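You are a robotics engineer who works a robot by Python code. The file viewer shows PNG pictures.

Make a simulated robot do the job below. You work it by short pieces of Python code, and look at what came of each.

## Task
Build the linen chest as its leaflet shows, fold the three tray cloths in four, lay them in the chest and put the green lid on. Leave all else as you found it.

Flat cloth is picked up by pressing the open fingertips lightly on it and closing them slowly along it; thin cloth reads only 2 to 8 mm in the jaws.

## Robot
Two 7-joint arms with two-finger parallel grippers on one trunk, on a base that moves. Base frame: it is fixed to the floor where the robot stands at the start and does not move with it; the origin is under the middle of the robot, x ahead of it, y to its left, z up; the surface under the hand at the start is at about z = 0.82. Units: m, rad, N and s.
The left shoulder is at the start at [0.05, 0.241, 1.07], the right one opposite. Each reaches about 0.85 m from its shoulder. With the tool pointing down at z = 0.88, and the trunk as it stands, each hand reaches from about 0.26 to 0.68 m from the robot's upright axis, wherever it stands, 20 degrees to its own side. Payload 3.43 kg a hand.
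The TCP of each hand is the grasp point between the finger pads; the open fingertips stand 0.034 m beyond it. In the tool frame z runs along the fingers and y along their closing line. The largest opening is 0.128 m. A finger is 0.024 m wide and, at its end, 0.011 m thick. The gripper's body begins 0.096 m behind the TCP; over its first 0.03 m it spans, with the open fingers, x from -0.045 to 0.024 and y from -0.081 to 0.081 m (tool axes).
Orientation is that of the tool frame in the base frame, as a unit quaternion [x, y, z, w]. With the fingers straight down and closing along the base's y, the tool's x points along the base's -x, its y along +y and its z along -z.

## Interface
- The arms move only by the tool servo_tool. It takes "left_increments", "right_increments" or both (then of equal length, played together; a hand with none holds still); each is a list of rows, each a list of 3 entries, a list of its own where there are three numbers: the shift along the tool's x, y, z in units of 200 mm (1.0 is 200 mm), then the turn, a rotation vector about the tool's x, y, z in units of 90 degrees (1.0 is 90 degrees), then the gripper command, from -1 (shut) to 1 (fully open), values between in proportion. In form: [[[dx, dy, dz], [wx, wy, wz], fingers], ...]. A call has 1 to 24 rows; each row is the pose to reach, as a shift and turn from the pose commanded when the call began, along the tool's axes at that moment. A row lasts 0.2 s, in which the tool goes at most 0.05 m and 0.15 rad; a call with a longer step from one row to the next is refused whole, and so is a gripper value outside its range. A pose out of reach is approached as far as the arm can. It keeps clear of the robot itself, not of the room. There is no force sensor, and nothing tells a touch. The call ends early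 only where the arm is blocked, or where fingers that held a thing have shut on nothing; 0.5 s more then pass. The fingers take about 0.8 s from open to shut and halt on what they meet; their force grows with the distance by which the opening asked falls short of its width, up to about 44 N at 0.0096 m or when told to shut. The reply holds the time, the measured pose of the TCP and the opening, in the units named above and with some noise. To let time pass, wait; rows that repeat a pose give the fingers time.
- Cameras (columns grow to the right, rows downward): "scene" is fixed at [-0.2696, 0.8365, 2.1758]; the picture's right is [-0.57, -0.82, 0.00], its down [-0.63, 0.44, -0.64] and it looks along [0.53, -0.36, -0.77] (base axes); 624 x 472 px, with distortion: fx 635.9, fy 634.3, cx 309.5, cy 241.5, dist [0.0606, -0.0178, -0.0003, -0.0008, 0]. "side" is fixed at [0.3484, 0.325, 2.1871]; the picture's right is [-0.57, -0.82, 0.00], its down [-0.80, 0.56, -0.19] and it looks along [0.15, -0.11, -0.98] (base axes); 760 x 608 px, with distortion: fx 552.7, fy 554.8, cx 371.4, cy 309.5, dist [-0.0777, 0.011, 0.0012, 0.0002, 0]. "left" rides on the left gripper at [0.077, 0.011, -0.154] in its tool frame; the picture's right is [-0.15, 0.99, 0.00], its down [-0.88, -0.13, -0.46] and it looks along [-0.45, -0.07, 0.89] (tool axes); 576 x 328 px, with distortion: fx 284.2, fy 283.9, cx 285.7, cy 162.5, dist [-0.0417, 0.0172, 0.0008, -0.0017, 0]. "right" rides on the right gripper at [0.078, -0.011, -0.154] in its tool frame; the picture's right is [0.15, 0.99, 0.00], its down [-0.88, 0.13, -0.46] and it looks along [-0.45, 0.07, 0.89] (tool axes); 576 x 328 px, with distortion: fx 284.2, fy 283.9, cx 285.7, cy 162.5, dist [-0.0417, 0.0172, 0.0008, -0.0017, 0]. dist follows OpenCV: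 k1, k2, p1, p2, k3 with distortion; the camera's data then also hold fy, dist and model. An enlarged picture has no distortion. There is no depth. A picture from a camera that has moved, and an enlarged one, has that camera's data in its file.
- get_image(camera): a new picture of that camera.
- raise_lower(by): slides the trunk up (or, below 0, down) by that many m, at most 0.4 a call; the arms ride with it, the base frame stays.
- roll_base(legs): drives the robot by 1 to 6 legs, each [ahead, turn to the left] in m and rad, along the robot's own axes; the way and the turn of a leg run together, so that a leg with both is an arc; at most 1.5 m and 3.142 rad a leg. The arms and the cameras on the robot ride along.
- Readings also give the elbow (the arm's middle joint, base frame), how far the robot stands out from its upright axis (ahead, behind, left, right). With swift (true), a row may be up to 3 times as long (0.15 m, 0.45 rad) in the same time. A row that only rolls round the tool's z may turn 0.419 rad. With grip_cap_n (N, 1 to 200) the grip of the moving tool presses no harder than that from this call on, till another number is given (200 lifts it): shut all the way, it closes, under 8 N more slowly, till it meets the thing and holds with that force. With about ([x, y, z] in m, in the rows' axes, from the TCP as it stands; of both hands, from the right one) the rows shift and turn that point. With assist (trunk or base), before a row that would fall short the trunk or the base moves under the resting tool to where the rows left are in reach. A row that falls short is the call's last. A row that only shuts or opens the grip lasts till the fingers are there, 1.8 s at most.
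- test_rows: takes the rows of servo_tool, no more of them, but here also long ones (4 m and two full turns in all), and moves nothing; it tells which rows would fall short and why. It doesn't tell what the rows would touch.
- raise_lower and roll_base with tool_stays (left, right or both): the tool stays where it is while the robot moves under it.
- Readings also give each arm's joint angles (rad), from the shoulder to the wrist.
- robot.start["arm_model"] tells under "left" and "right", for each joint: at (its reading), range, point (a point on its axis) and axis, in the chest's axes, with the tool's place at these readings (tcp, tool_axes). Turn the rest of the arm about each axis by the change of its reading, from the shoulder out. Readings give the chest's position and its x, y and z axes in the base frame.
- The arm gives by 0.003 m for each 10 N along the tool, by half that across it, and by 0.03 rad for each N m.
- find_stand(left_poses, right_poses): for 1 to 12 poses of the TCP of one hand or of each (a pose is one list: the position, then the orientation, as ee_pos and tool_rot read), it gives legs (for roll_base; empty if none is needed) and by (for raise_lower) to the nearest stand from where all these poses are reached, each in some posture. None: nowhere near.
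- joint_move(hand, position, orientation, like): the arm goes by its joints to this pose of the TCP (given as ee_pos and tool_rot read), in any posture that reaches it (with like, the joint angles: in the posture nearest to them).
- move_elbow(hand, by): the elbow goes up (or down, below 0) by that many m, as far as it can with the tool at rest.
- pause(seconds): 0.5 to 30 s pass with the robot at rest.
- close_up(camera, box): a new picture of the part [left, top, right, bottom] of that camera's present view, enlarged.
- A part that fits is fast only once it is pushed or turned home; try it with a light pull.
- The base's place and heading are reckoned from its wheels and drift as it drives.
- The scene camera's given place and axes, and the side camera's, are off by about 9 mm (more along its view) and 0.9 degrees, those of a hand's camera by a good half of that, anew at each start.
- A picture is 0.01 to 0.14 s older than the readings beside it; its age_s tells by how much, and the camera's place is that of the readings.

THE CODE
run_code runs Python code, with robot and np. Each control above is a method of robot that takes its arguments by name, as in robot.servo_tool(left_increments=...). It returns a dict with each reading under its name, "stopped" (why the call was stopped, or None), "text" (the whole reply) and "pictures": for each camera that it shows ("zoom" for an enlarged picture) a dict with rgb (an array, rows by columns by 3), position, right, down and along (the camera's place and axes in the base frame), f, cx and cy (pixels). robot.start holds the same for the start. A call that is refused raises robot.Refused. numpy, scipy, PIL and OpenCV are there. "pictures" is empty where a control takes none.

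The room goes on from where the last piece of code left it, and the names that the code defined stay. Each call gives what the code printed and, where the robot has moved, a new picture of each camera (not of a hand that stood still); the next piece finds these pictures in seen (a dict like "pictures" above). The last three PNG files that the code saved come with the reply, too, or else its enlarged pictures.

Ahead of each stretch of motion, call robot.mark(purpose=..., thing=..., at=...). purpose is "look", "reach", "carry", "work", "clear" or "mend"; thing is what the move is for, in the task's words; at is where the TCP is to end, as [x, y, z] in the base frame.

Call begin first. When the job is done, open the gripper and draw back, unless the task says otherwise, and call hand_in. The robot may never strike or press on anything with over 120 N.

Request:
begin()

```text
The code runs in /workdir/runs/start0.
t: 0.0
left_ee_pos: [0.4282, 0.1038, 1.0979]
left_tool_rot: [-0.001, 1.0, 0.0, 0.0]
left_finger_gap: 0.128
left_joint angles: [2.375, 0.4, -1.859, 1.459, -0.852, 1.717, -2.136]
left_elbow: [0.257, 0.344, 1.277]
right_ee_pos: [0.3877, -0.2089, 1.1149]
right_tool_rot: [0.001, 1.0, 0.001, 0.001]
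right_finger_gap: 0.128
right_joint angles: [2.649, 0.661, -2.108, 1.663, -0.764, 1.726, -2.306]
right_elbow: [0.18, -0.418, 1.29]
trunk travel left (down, up): [-0.241, 0.16]
robot x, y, heading: [-0.0023, -0.0004, -0.001]
stands out: [0.48, 0.28, 0.41, 0.49]
chest position: [0.0, 0.0, 1.0695]
chest axes: [[1.0, 0.0, 0.0], [0.0, 1.0, 0.0], [0.0, 0.0, 1.0]]
at 0 s; pictures: scene, right, left, side
```

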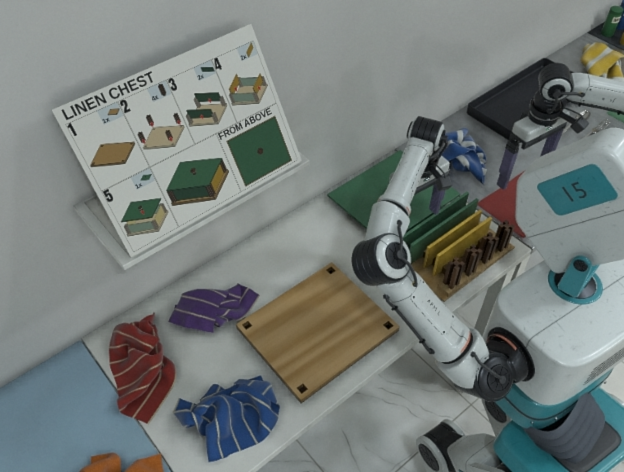

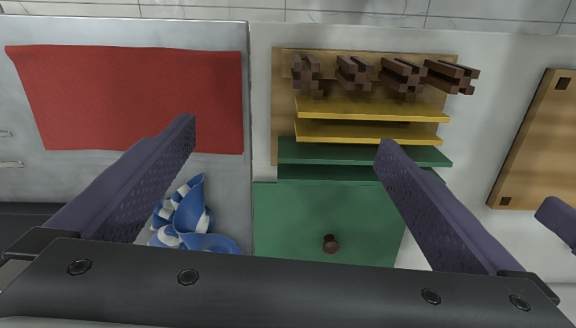

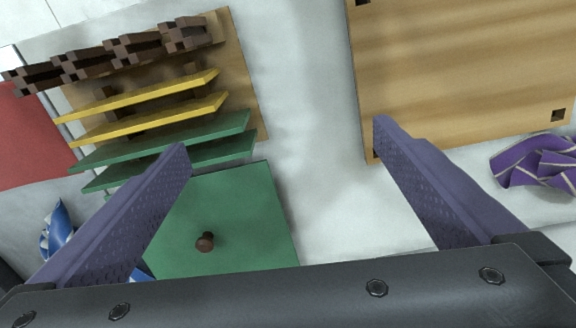

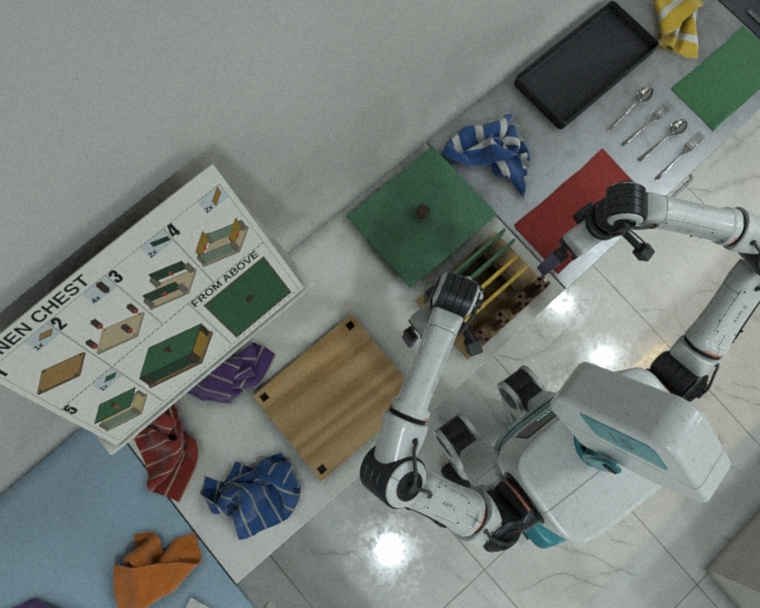

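```python
from PIL import Image
import json
def sv(p,name):
    Image.fromarray(np.asarray(p['rgb']).astype(np.uint8)).save(name)
print(robot.start.keys())
for k,v in robot.start['pictures'].items():
    print(k,{a:b for a,b in v.items() if a!='rgb'})
print(robot.start['arm_model'])
r=robot.close_up(camera='scene',box=[45,15,315,265]); sv(r['pictures']['zoom'],'z1.png'); print(r['text'], r['pictures']['zoom']['rgb'].shape)
r=robot.close_up(camera='side',box=[0,155,310,455]); sv(r['pictures']['zoom'],'z2.png')
r=robot.close_up(camera='scene',box=[390,170,540,310]); sv(r['pictures']['zoom'],'z3.png')
```

```text
dict_keys(['stopped', 'text', 't', 'left_ee_pos', 'left_tool_rot', 'left_finger_gap', 'left_joint angles', 'left_elbow', 'right_ee_pos', 'right_tool_rot', 'right_finger_gap', 'right_joint angles', 'right_elbow', 'trunk travel left (down, up)', 'robot x, y, heading', 'stands out', 'chest position', 'chest axes', 'pictures', 'arm_model'])
scene {'position': array([-0.2696,  0.8365,  2.1758]), 'right': array([-0.5664, -0.8241,  0.    ]), 'down': array([-0.6344,  0.436 , -0.6383]), 'along': array([ 0.5261, -0.3615, -0.7698]), 'f': 635.9, 'cx': 309.5, 'cy': 241.5, 'fy': 634.3, 'dist': array([ 0.0606, -0.0178, -0.0003, -0.0008,  0.    ]), 'model': 'radial', 'age_s': 0.084}
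right {'position': array([ 0.3098, -0.2217,  1.268 ]), 'right': array([-1.450e-01,  9.895e-01,  8.000e-04]), 'down': array([0.8801, 0.1286, 0.457 ]), 'along': array([ 0.4521,  0.067 , -0.8894]), 'f': 284.2, 'cx': 285.7, 'cy': 162.5, 'fy': 283.9, 'dist': array([-0.0417,  0.0172,  0.0008, -0.0017,  0.    ]), 'model': 'radial', 'age_s': 0.081}
left {'position': array([0.3505, 0.1155, 1.2507]), 'right': array([ 1.438e-01,  9.897e-01, -5.000e-04]), 'down': array([ 0.8812, -0.1278,  0.4551]), 'along': array([ 0.4503, -0.0659, -0.8904]), 'f': 284.2, 'cx': 285.7, 'cy': 162.5, 'fy': 283.9, 'dist': array([-0.0417,  0.0172,  0.0008, -0.0017,  0.    ]), 'model': 'radial', 'age_s': 0.08}
side {'position': array([0.3484, 0.325 , 2.1871]), 'right': array([-0.5734, -0.8193,  0.    ]), 'down': array([-0.8045,  0.5631, -0.1891]), 'along': array([ 0.155 , -0.1085, -0.9819]), 'f': 552.7, 'cx': 371.4, 'cy': 309.5, 'fy': 554.8, 'dist': array([-0.0777,  0.011 ,  0.0012,  0.0002,  0.    ]), 'model': 'radial', 'age_s': 0.079}
{'left': {'at': [2.37609, 0.40038, -1.85843, 1.45875, -0.85085, 1.7181, -2.13628], 'range': [[-1.15192, 2.96706], [-0.40143, 2.56563], [-2.56563, 2.56563], [0.03491, 2.51327], [-2.86234, 2.86234], [-2.00713, 2.00713], [-3.00197, 3.00197]], 'point': [[0.05, 0.1768, 0.0], [0.05, 0.2412, 0.0], [0.1093, 0.2774, 0.0618], [0.2571, 0.3443, 0.2073], [0.3198, 0.274, 0.2344], [0.4283, 0.1039, 0.2644], [0.4283, 0.1038, 0.2094]], 'axis': [[0.0, -1.0, 0.0], [-0.721, 0.0, 0.6929], [-0.6381, -0.3898, -0.664], [0.6148, 0.2612, -0.7441], [-0.532, 0.8339, -0.1468], [0.8431, 0.5377, -0.0006], [0.0005, 0.0003, 1.0]], 'slides': [False, False, False, False, False, False, False], 'tcp': [0.4282, 0.1038, 0.0284], 'tool_axes': [[-1.0, -0.0023, 0.0005], [-0.0023, 1.0, -0.0003], [-0.0005, -0.0003, -1.0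]]}, 'right': {'at': [2.64941, 0.66078, -2.10871, 1.66382, -0.76393, 1.72613, -2.30506], 'range': [[-1.15192, 2.96706], [-0.40143, 2.56563], [-2.56563, 2.56563], [0.03491, 2.51327], [-2.86234, 2.86234], [-2.00713, 2.00713], [-3.00197, 3.00197]], 'point': [[0.05, -0.1767, 0.0], [0.05, -0.2411, 0.0], [0.0847, -0.2982, 0.0647], [0.1797, -0.4178, 0.2201], [0.2521, -0.3585, 0.2495], [0.3873, -0.2092, 0.2814], [0.3874, -0.2091, 0.2264]], 'axis': [[0.0, -1.0, 0.0], [0.8813, 0.0, -0.4726], [0.3731, -0.6137, 0.6958], [-0.6082, 0.4045, 0.683], [0.6629, 0.7321, 0.1567], [-0.7412, 0.6713, -0.0004], [0.0016, 0.0012, -1.0]], 'slides': [False, False, False, False, False, False, False], 'tcp': [0.3877, -0.2089, 0.0454], 'tool_axes': [[-1.0, 0.0017, -0.0016], [0.0017, 1.0, 0.0012], [0.0016, 0.0012, -1.0]]}}
1.89 times; it has an f, cx and cy of its own (471, 624, 3)
at 0 s; pictures: z1.png, z2.png, z3.png
```

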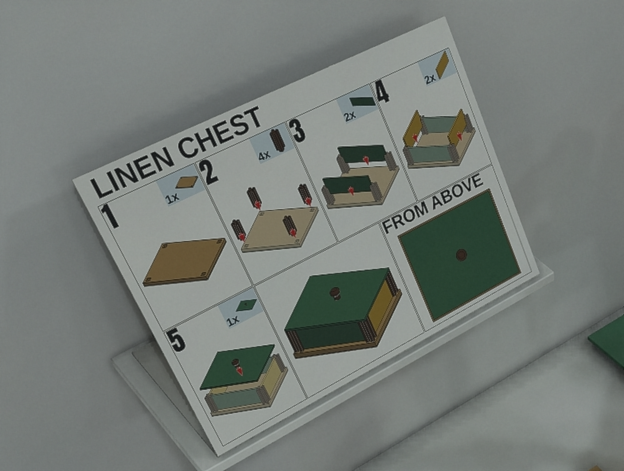

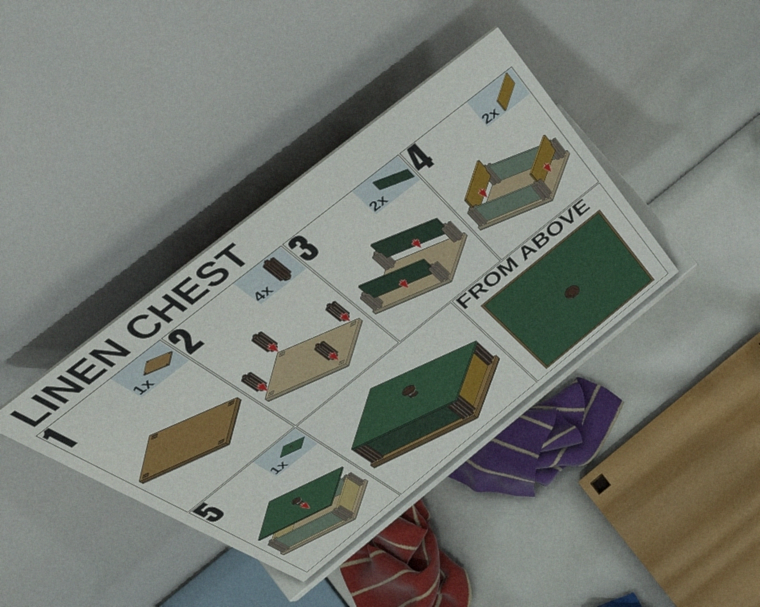

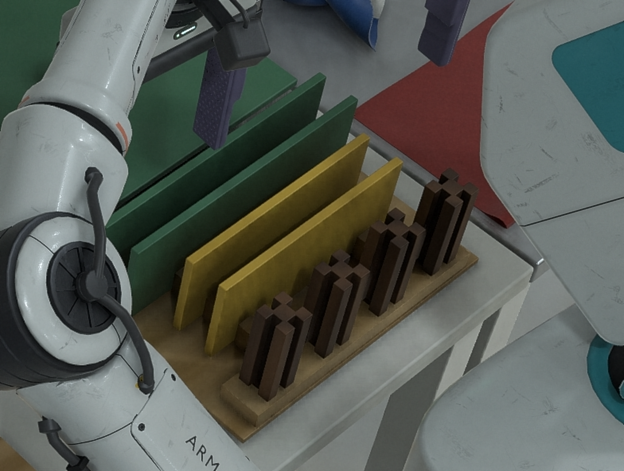

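```python
def cu(cam,box,name):
    r=robot.close_up(camera=cam,box=box); p=r['pictures']['zoom']; sv(p,name); return p
cu('scene',[115,65,215,165],'z1.png')
cu('scene',[170,40,280,145],'z2.png')
cu('scene',[105,140,245,250],'z3.png')
```

```text
at 0 s; pictures: z1.png, z2.png, z3.png
```

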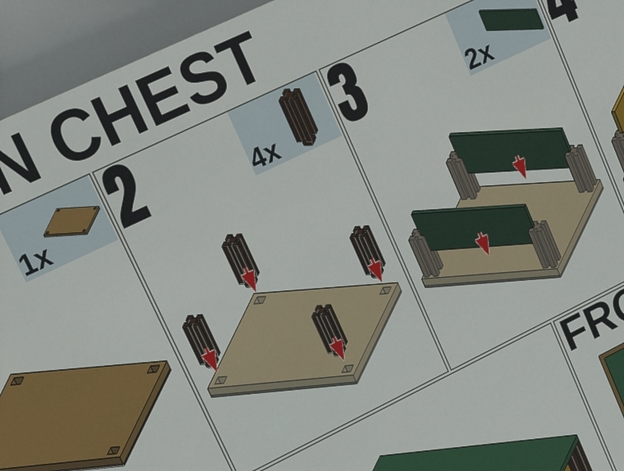

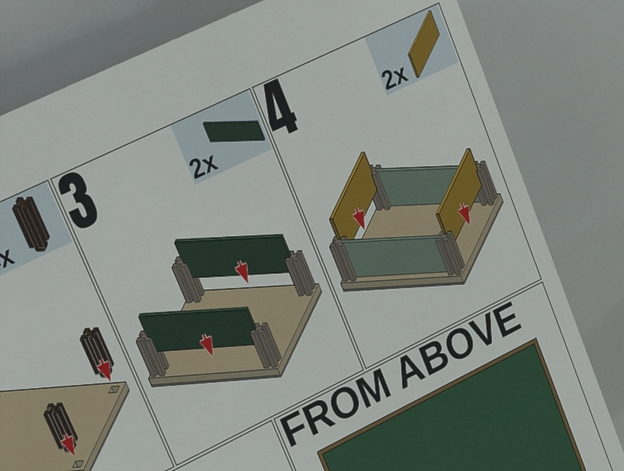

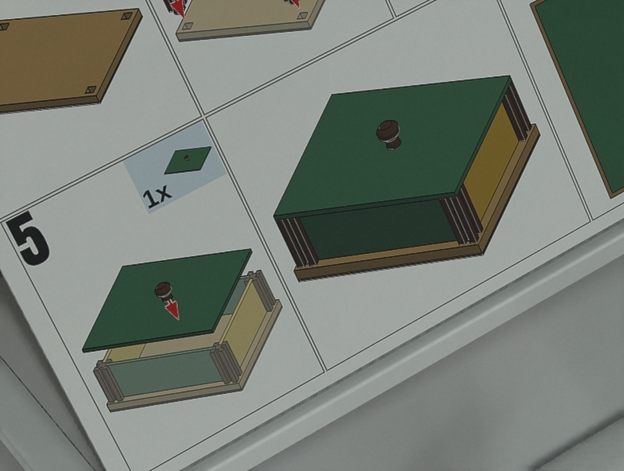

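```python
cu('right',[260,30,490,190],'z1.png')
cu('left',[0,0,280,200],'z2.png')
cu('side',[120,310,420,560],'z3.png')
```

```text
at 0 s; pictures: z1.png, z2.png, z3.png
```

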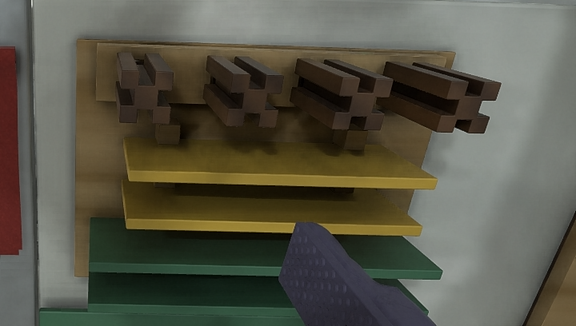

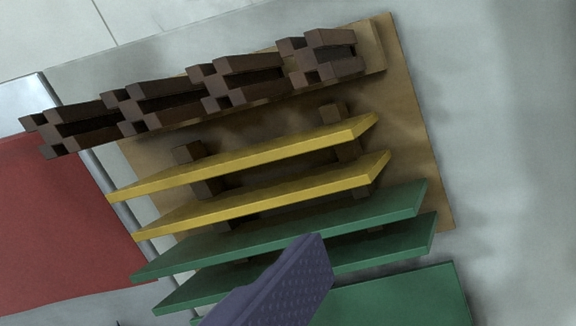

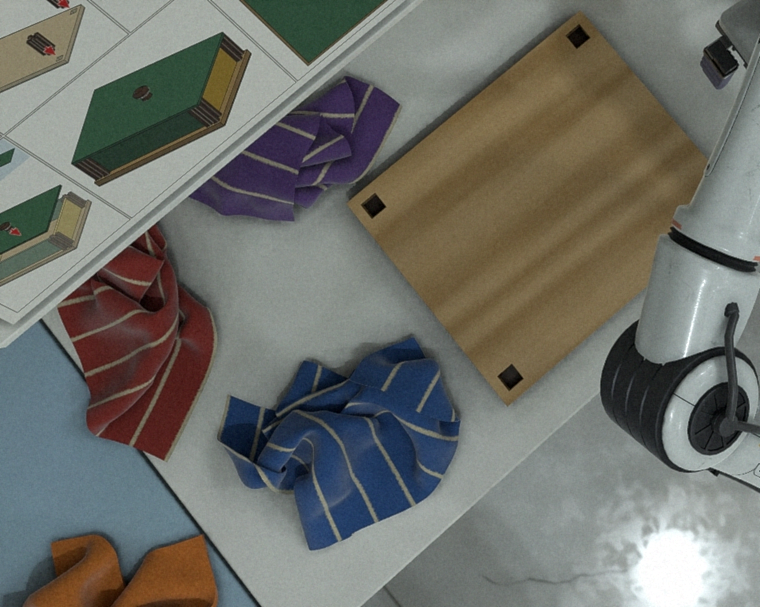

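```python
import cv2
from scipy.spatial.transform import Rotation as R
from PIL import ImageDraw
def camK(p):
    return np.array([[p['f'],0,p['cx']],[0,p.get('fy',p['f']),p['cy']],[0,0,1.]]), np.array(p.get('dist',np.zeros(5)) if p.get('dist',None) is not None else np.zeros(5),float)
def camR(p):
    M=np.array([p['right'],p['down'],p['along']],float)
    u,s,vt=np.linalg.svd(M); return u@vt
def proj(p,X):
    X=np.atleast_2d(np.asarray(X,float)); K,d=camK(p)
    c=(X-p['position'])@camR(p).T
    x=c[:,0]/c[:,2]; y=c[:,1]/c[:,2]; r2=x*x+y*y
    k=1+d[0]*r2+d[1]*r2**2+d[4]*r2**3
    xd=x*k+2*d[2]*x*y+d[3]*(r2+2*x*x); yd=y*k+d[2]*(r2+2*y*y)+2*d[3]*x*y
    return np.c_[K[0,0]*xd+K[0,2],K[1,1]*yd+K[1,2]]
def ray(p,uv):
    uv=np.atleast_2d(np.asarray(uv,float)); K,d=camK(p)
    n=cv2.undistortPointsIter(uv.reshape(-1,1,2),K,d,None,None,(3,50,1e-9)).reshape(-1,2)
    D=np.c_[n,np.ones(len(n))]@camR(p); return D/np.linalg.norm(D,axis=1)[:,None]
def bp(p,uv,z):
    D=ray(p,uv); t=(z-p['position'][2])/D[:,2]; return p['position']+D*t[:,None]
def tri(obs):
    A=np.zeros((3,3));b=np.zeros(3)
    L=[]
    for p,uv in obs:
        d=ray(p,uv)[0]; M=np.eye(3)-np.outer(d,d); A+=M; b+=M@p['position']; L.append((M,p['position']))
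    X=np.linalg.solve(A,b); return X,[round(float(np.linalg.norm(M@(X-o))),4) for M,o in L]
def ortho(p,z,xr,yr,res=0.001,name=None,grid=0.05,gain=1.0):
    # up = +x, left = +y
    xs=np.arange(xr[1],xr[0],-res); ys=np.arange(yr[1],yr[0],-res)
    Y,X=np.meshgrid(ys,xs); P=np.c_[X.ravel(),Y.ravel(),np.full(X.size,z)]
    uv=proj(p,P).reshape(*X.shape,2).astype(np.float32)
    im=cv2.remap(np.asarray(p['rgb']).astype(np.uint8),uv[...,0],uv[...,1],cv2.INTER_CUBIC)
    if gain!=1: im=np.clip(im*gain,0,255).astype(np.uint8)
    raw=im.copy()
    if name:
        I=Image.fromarray(im); d=ImageDraw.Draw(I,'RGBA')
        if grid:
            for x in np.arange(np.ceil(xr[0]/grid)*grid,xr[1],grid):
                r=(xr[1]-x)/res; d.line([(0,r),(I.width,r)],fill=(255,255,255,50)); d.text((2,r-10),f'{x:.2f}',fill=(255,255,0,255))
            for y in np.arange(np.ceil(yr[0]/grid)*grid,yr[1],grid):
                c=(yr[1]-y)/res; d.line([(c,0),(c,I.height)],fill=(255,255,255,50)); d.text((c+2,2),f'{y:.2f}',fill=(255,255,0,255))
        I.save(name)
    return raw
np.set_printoptions(precision=4,suppress=True,linewidth=150)
S0=robot.start['pictures']
ortho(S0['side'],0.82,(0.15,0.9),(-0.5,1.1),0.00125,'z1.png',0.1)
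ortho(S0['scene'],0.82,(0.15,0.9),(-0.5,1.1),0.00125,'z2.png',0.1)
for a,b in [((350,325),(330,270)),((264,398),(247,325)),((321,469),(302,388))]:
    print(tri([(S0['side'],a),(S0['scene'],b)]))
print('leaflet')
for a,b in [((212,165),(251,25)),((304,289),(301,167)),((112,449),(129,258))]:
    print(tri([(S0['side'],a),(S0['scene'],b)]))
```

```text
(array([0.5491, 0.2286, 0.832 ]), [0.0172, 0.0172])
(array([0.5198, 0.4999, 0.8455]), [0.0169, 0.0169])
(array([0.3052, 0.4815, 0.8393]), [0.016, 0.016])
leaflet
(array([0.739 , 0.3006, 1.4837]), [0.0158, 0.0158])
(array([0.5948, 0.2839, 1.2022]), [0.0157, 0.0157])
(array([0.5431, 0.7062, 1.2392]), [0.0158, 0.0158])
at 0 s; pictures: z1.png, z2.png
```

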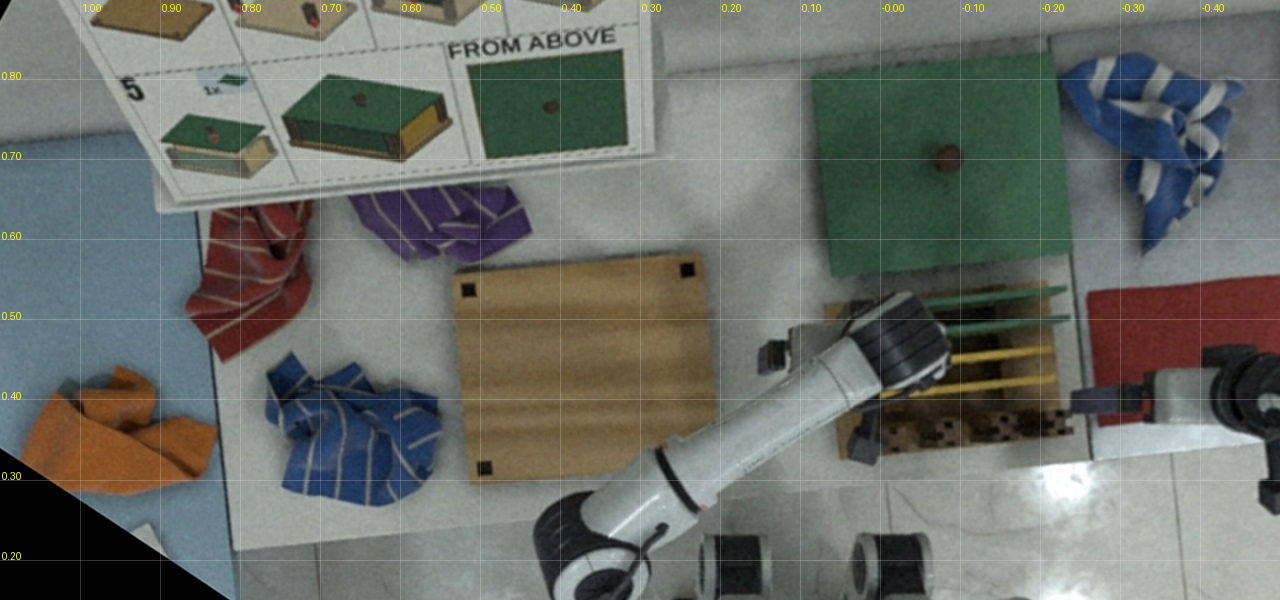

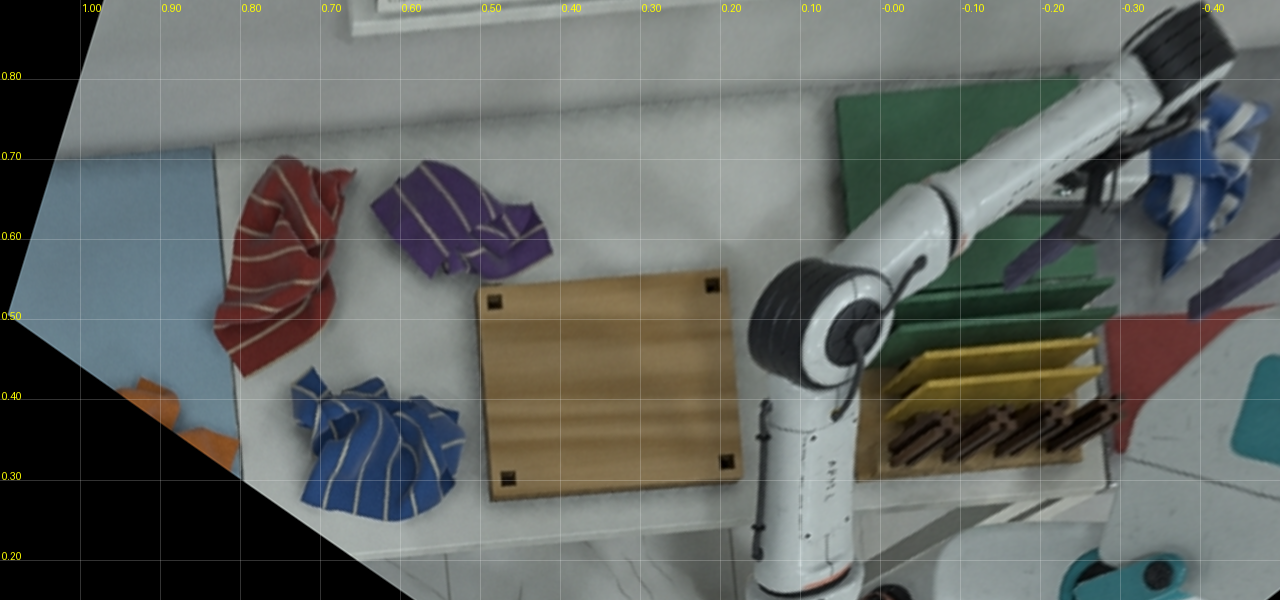

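```python
import time
t=time.time()
r=robot.close_up(camera='right',box=[480,50,576,104.67]); p=r['pictures']['zoom']
print(time.time()-t, r['text'], {a:b for a,b in p.items() if a!='rgb'}, p['rgb'].shape, r.keys())
sv(p,'z1.png')
r=robot.close_up(camera='left',box=[340,100,436,154.67]); p=r['pictures']['zoom']
print(time.time()-t, r['text'], {a:b for a,b in p.items() if a!='rgb'}, p['rgb'].shape)
sv(p,'z2.png')
r=robot.close_up(camera='side',box=[250,310,376.67,411.33]); p=r['pictures']['zoom']
print(time.time()-t, r['text'], {a:b for a,b in p.items() if a!='rgb'}, p['rgb'].shape)
sv(p,'z3.png')
import os; print(os.cpu_count())
```

```text
0.3367304801940918 5.69 times; it has an f, cx and cy of its own {'position': array([ 0.3098, -0.2217,  1.268 ]), 'right': array([-0.145 ,  0.9895,  0.0008]), 'down': array([0.8801, 0.1286, 0.457 ]), 'along': array([ 0.4521,  0.067 , -0.8894]), 'f': 1617.2, 'cx': -1130.0, 'cy': 662.7, 'age_s': 0.081} (326, 576, 3) dict_keys(['stopped', 'text', '5.69 times; it has an f, cx and cy of its own', 'pictures'])
0.7949800491333008 5.85 times; it has an f, cx and cy of its own {'position': array([0.3505, 0.1155, 1.2507]), 'right': array([ 0.1438,  0.9897, -0.0005]), 'down': array([ 0.8812, -0.1278,  0.4551]), 'along': array([ 0.4503, -0.0659, -0.8904]), 'f': 1663.9, 'cx': -318.3, 'cy': 372.1, 'age_s': 0.08} (326, 576, 3)
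1.5318970680236816 5.96 times; it has an f, cx and cy of its own {'position': array([0.3484, 0.325 , 2.1871]), 'right': array([-0.5734, -0.8193,  0.    ]), 'down': array([-0.8045,  0.5631, -0.1891]), 'along': array([ 0.155 , -0.1085, -0.9819]), 'f': 3294.7, 'cx': 728.1, 'cy': -1.9, 'age_s': 0.079} (607, 760, 3)
2
at 0 s; pictures: z1.png, z2.png, z3.png
```

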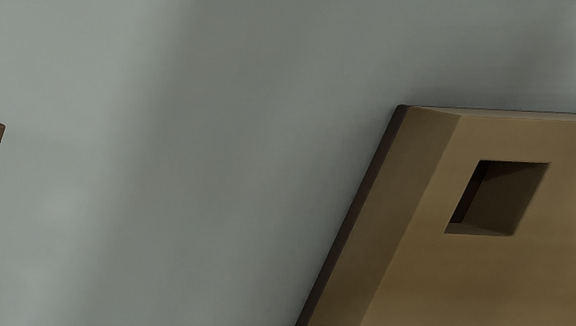

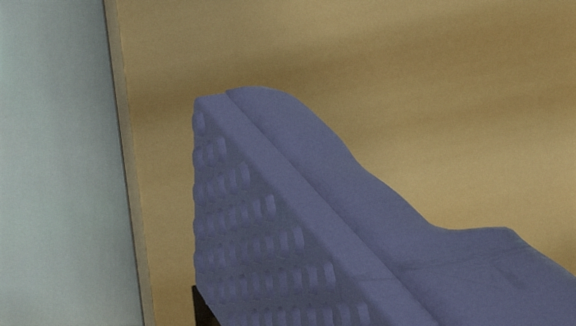

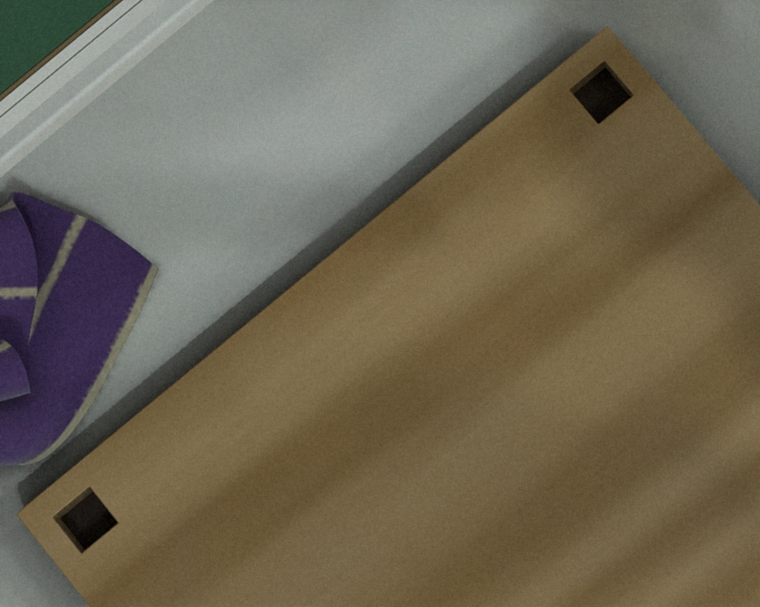

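```python
SZ={'scene':(624,472),'side':(760,608),'left':(576,328),'right':(576,328)}
BASEK={k:{a:S0[k][a] for a in ('f','fy','cx','cy','dist')} for k in S0}
def mosaic(cam,box=None,zoom=4):
    W,H=SZ[cam]
    if box is None: box=[0,0,W,H]
    box=[max(0,box[0]),max(0,box[1]),min(W,box[2]),min(H,box[3])]
    tw,th=W/zoom,H/zoom
    nx=max(1,int(np.ceil((box[2]-box[0]-tw)/(tw*0.93)-1e-6))+1); ny=max(1,int(np.ceil((box[3]-box[1]-th)/(th*0.9)-1e-6))+1)
    xs=np.linspace(box[0],box[2]-tw,nx) if nx>1 else [min(max(0,(box[0]+box[2]-tw)/2),W-tw)]
    ys=np.linspace(box[1],box[3]-th,ny) if ny>1 else [min(max(0,(box[1]+box[3]-th)/2),H-th)]
    T=[robot.close_up(camera=cam,box=[float(x),float(y),float(min(W,x+tw)),float(min(H,y+th))])['pictures']['zoom'] for y in ys for x in xs]
    F=BASEK[cam]['f']*zoom
    lo=np.min([[-t['cx']/t['f'],-t['cy']/t['f']] for t in T],0); hi=np.max([[(t['rgb'].shape[1]-1-t['cx'])/t['f'],(t['rgb'].shape[0]-1-t['cy'])/t['f']] for t in T],0)
    cx,cy=-lo*F; w,h=((hi-lo)*F).astype(int)
    acc=np.zeros((h,w,3),np.float32); ws=np.zeros((h,w),np.float32)
    for t in T:
        s=F/t['f']; M=np.array([[s,0,cx-s*t['cx']],[0,s,cy-s*t['cy']]])
        hh,ww=t['rgb'].shape[:2]
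        wt=np.minimum(np.minimum(np.arange(hh),np.arange(hh)[::-1])[:,None],np.minimum(np.arange(ww),np.arange(ww)[::-1])[None,:]).astype(np.float32); wt=np.clip(wt-1,0,20)
        a=cv2.warpAffine(t['rgb'].astype(np.float32),M,(w,h),flags=cv2.INTER_CUBIC,borderMode=cv2.BORDER_REPLICATE); b=cv2.warpAffine(wt,M,(w,h))
        acc+=a*b[...,None]; ws+=b
    out={k:np.mean([t[k] for t in T],0) for k in ('position','right','down','along')}
    out.update(f=F,cx=cx,cy=cy,rgb=np.clip(acc/np.maximum(ws,1e-6)[...,None],0,255).astype(np.uint8),cam=cam)
    return out
def crop(p,box,name,scale=1.0,gamma=1.0,pts=None,segs=None,step=None):
    l,t,r,b=[int(v) for v in box]
    I=Image.fromarray(p['rgb']).crop((l,t,r,b)); 
    if gamma!=1: I=Image.fromarray((255*(np.asarray(I)/255.)**gamma).astype(np.uint8))
    I=I.resize((int(I.width*scale),int(I.height*scale)),Image.BICUBIC); d=ImageDraw.Draw(I,'RGBA')
    f=lambda u:((u[0]-l+.5)*scale-.5,(u[1]-t+.5)*scale-.5)
    if step is None: step=[s for s in (10,20,50,100,200,500) if s*scale>=60][0]
    for x in range(-(-l//step)*step,r,step):
        c=f((x,0))[0]; d.line([(c,0),(c,8)],fill=(255,255,0,255)); d.text((c+2,8),str(x),fill=(255,255,0,255))
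    for y in range(-(-t//step)*step,b,step):
        c=f((0,y))[1]; d.line([(0,c),(8,c)],fill=(255,255,0,255)); d.text((10,c-5),str(y),fill=(255,255,0,255))
    if segs is not None:
        for a,bb in segs: d.line([f(a),f(bb)],fill=(0,255,255,170))
    if pts is not None:
        for u in pts:
            x,y=f(u); d.ellipse([x-2,y-2,x+2,y+2],outline=(255,0,0,255))
    if name: I.save(name)
    return I
t=time.time()
M0={}
M0['left']=mosaic('left',[0,0,576,270],5)
M0['right']=mosaic('right',[0,0,576,280],5)
M0['side']=mosaic('side',[110,100,640,590],5)
M0['scene']=mosaic('scene',[70,130,560,472],5)
print(time.time()-t,{k:v['rgb'].shape for k,v in M0.items()})
for k in ('left','right'):
    M0[k]['tcp']=np.array(robot.start[k+'_ee_pos']); M0[k]['q']=np.array(robot.start[k+'_tool_rot'])
print(robot.start['left_ee_pos'],robot.start['left_tool_rot'])
for i,k in enumerate(('left','right')):
    h,w=M0[k]['rgb'].shape[:2]; crop(M0[k],[0,0,w,h],f'z{i}.png',0.5)
```

```text
49.39320254325867 {'left': (1391, 2960, 3), 'right': (1442, 2960, 3), 'side': (2525, 2757, 3), 'scene': (1705, 2438, 3)}
[0.4282, 0.1038, 1.0979] [-0.001, 1.0, 0.0, 0.0]
at 0 s; pictures: z0.png, z1.png
```

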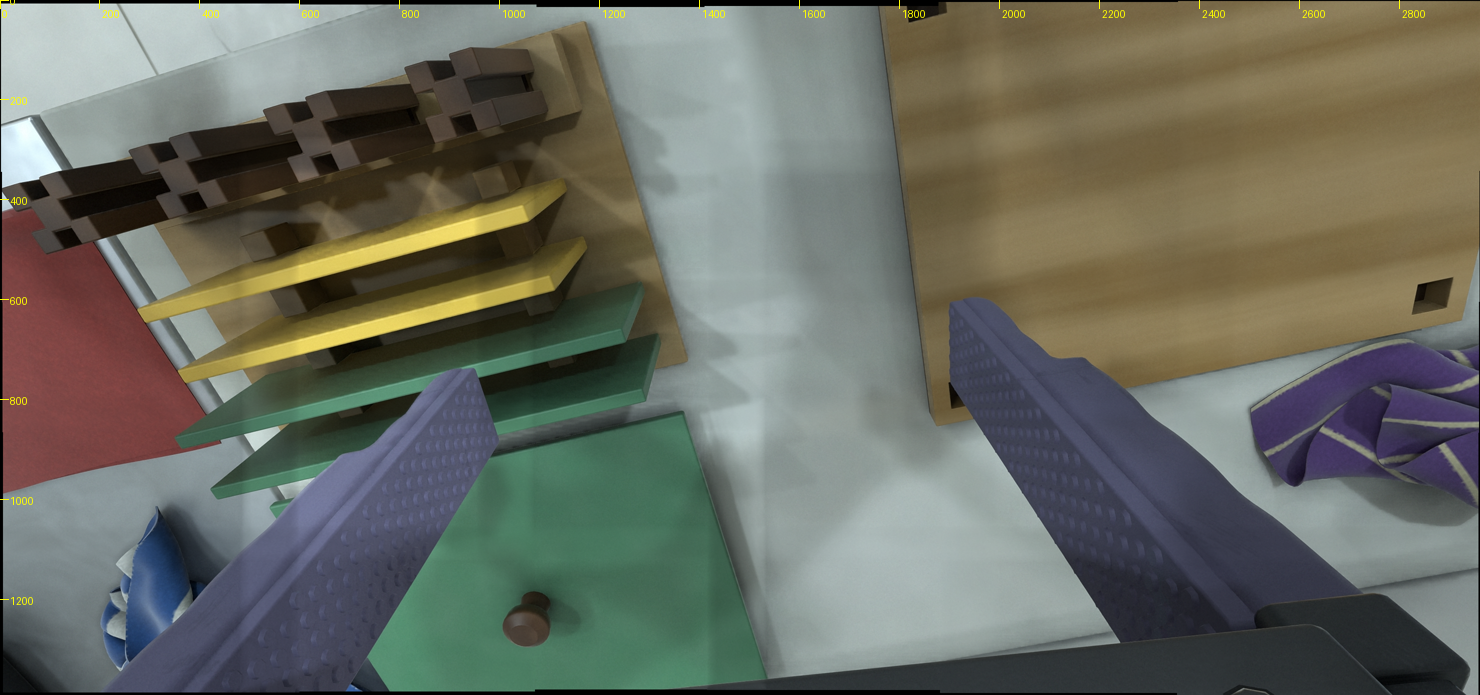

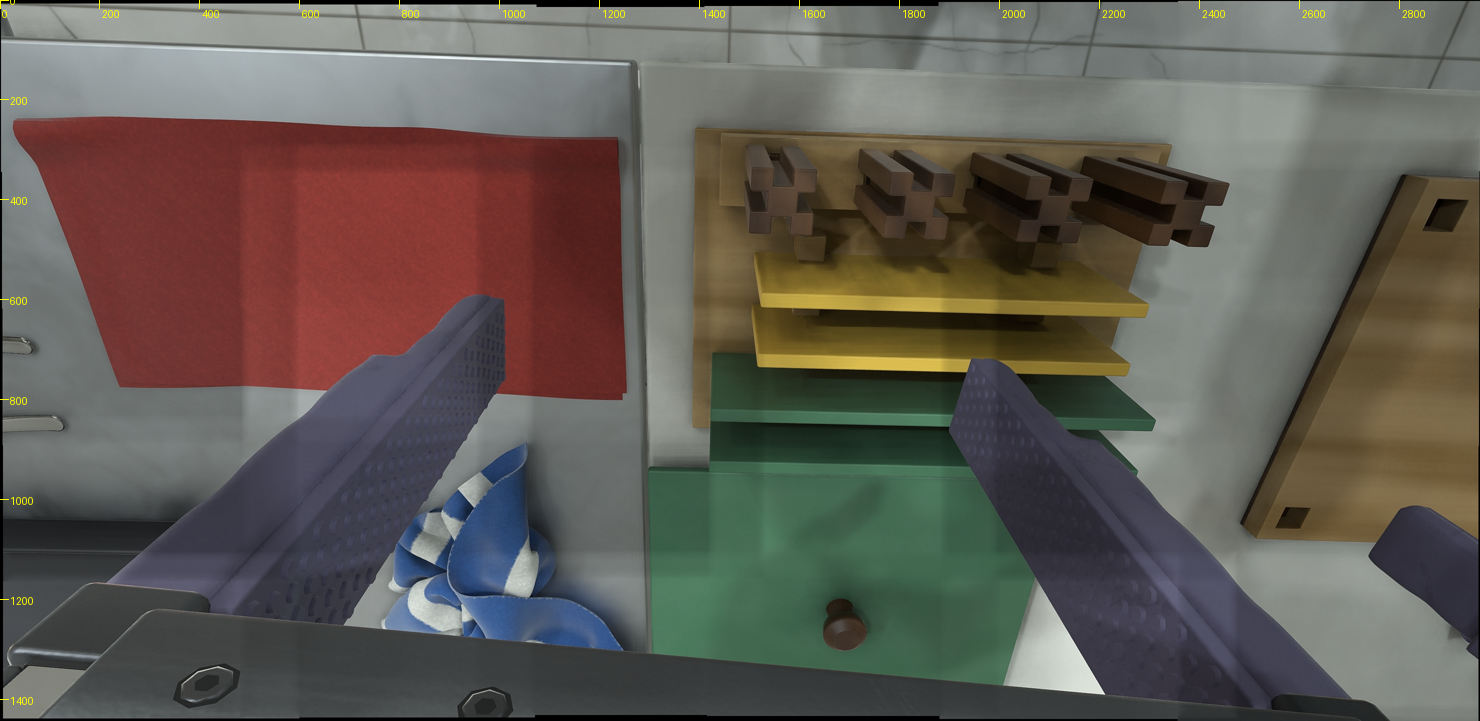

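```python
crop(M0['right'],[1280,220,2480,1000],'z0.png',1.2,0.7)
crop(M0['left'],[0,0,1400,1050],'z1.png',1.05,0.7)
u=proj(M0['side'],[[0.42,-0.08,0.85]])[0]; print(u)
crop(M0['side'],[u[0]-450,u[1]-380,u[0]+450,u[1]+420],'z2.png',1.4,0.7)
```

```text
[1947.845 1011.645]
at 0 s; pictures: z0.png, z1.png, z2.png
```

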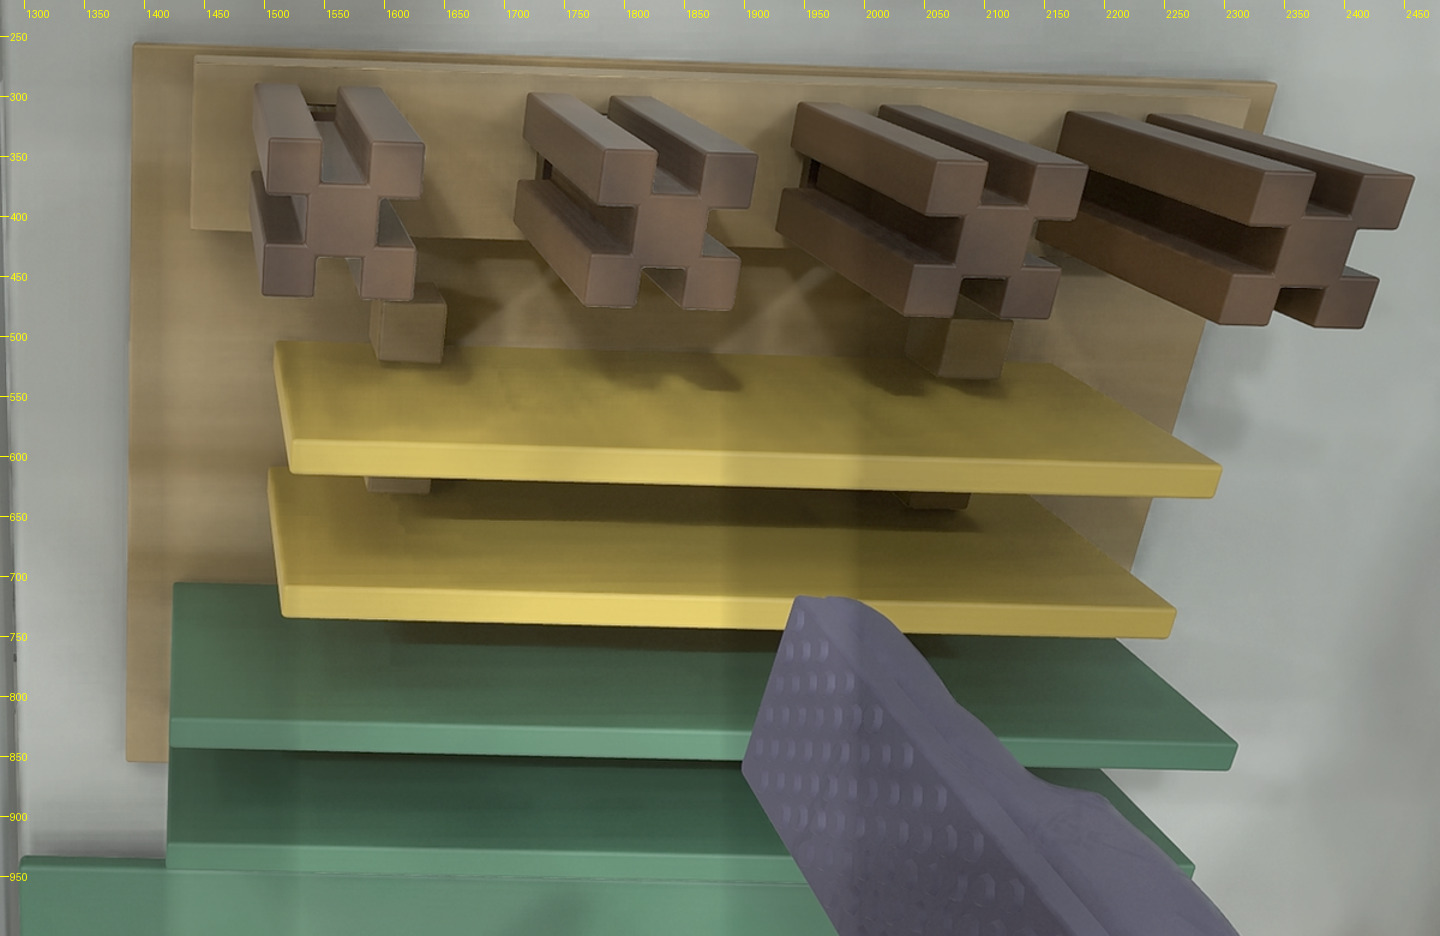

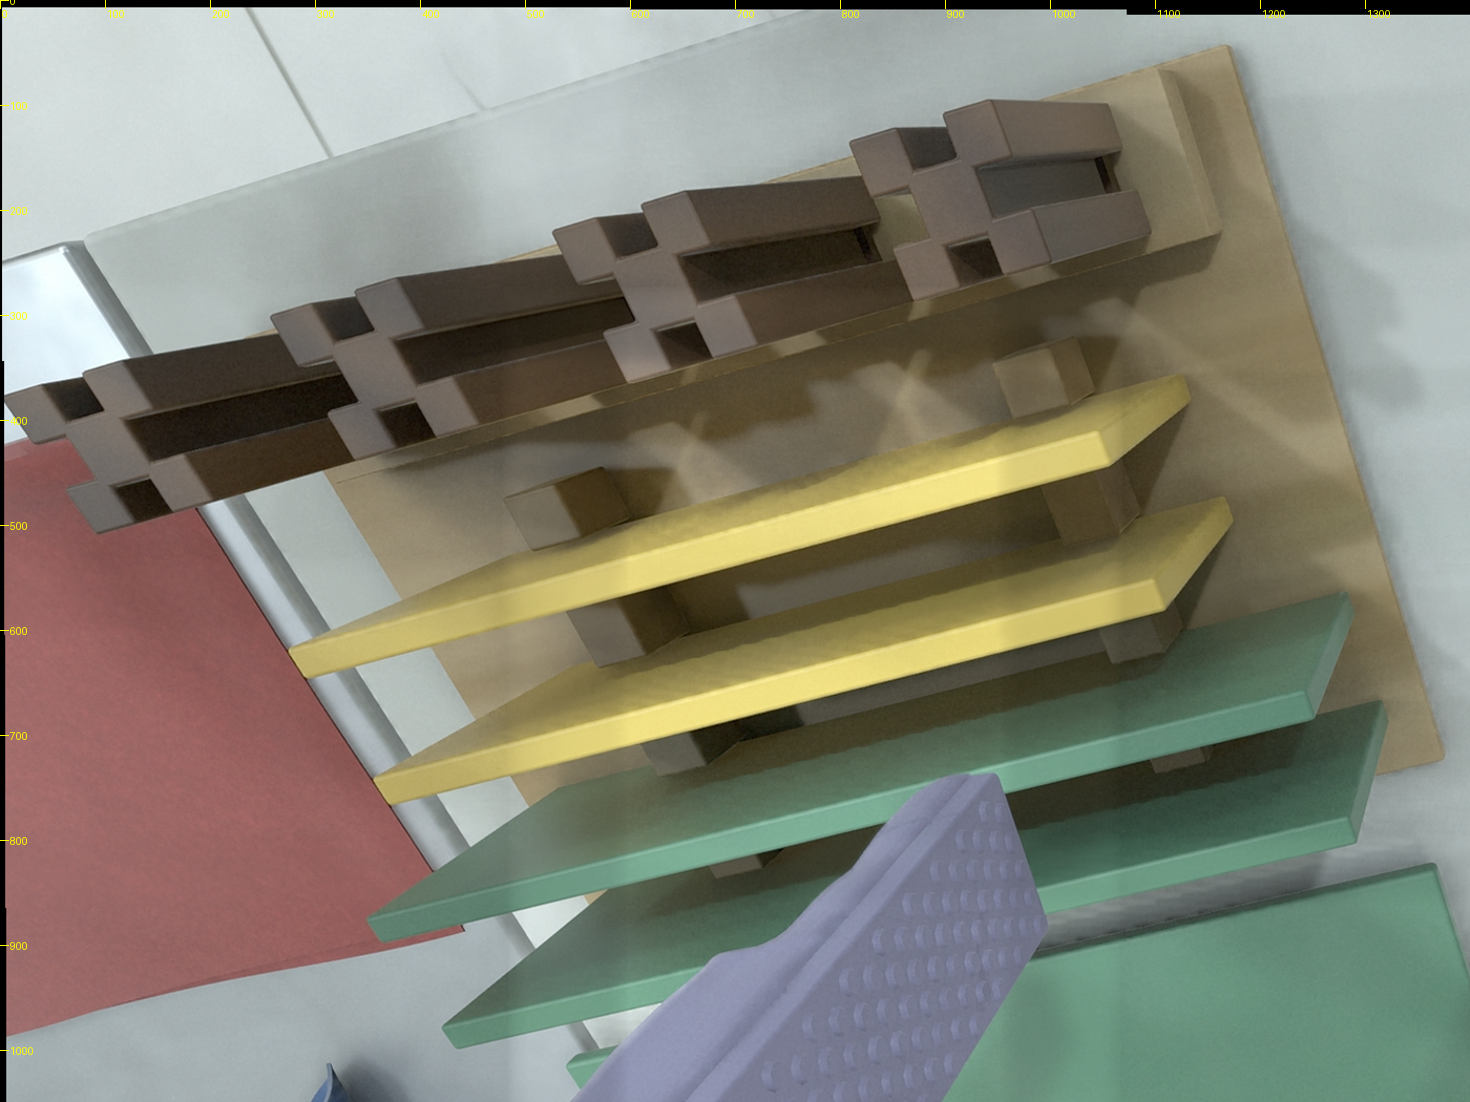

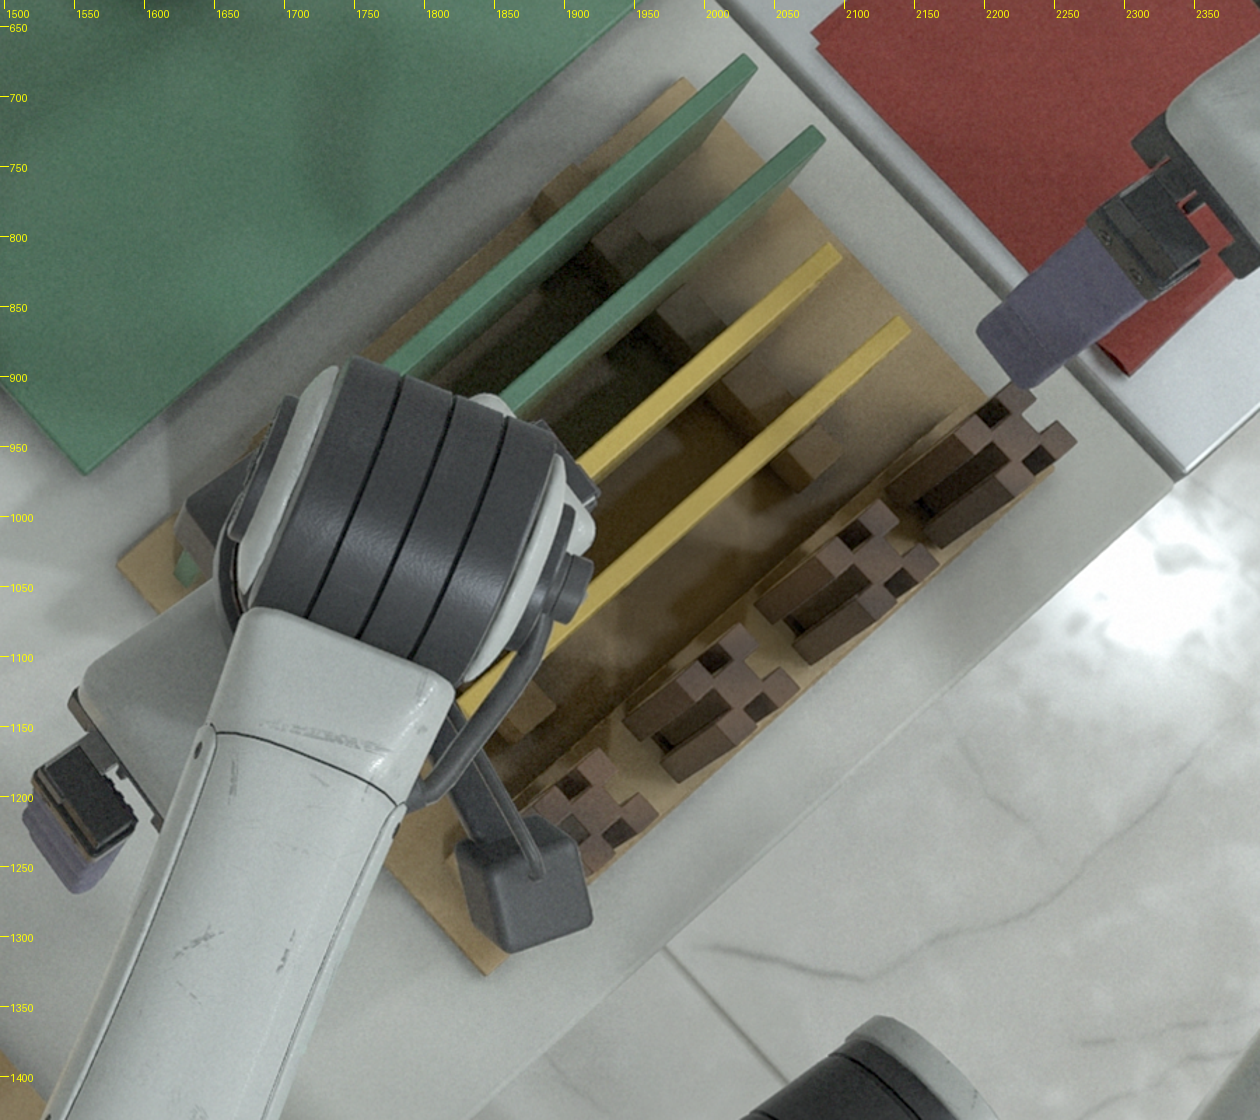

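```python
crop(M0['scene'],[700,150,2438,1450],'z0.png',0.85,0.75)
crop(M0['side'],[650,150,2150,2050],'z1.png',0.75,0.75)
a=crop(M0['right'],[2440,320,2960,1120],None,1.2,0.75); b=crop(M0['left'],[2700,480,2960,720],None,2,0.75); c=crop(M0['left'],[1780,680,2040,900],None,2,0.75)
I=Image.new('RGB',(1160,960)); I.paste(a,(0,0)); I.paste(b,(630,0)); I.paste(c,(630,500)); I.save('z2.png')
```

```text
at 0 s; pictures: z0.png, z1.png, z2.png
```

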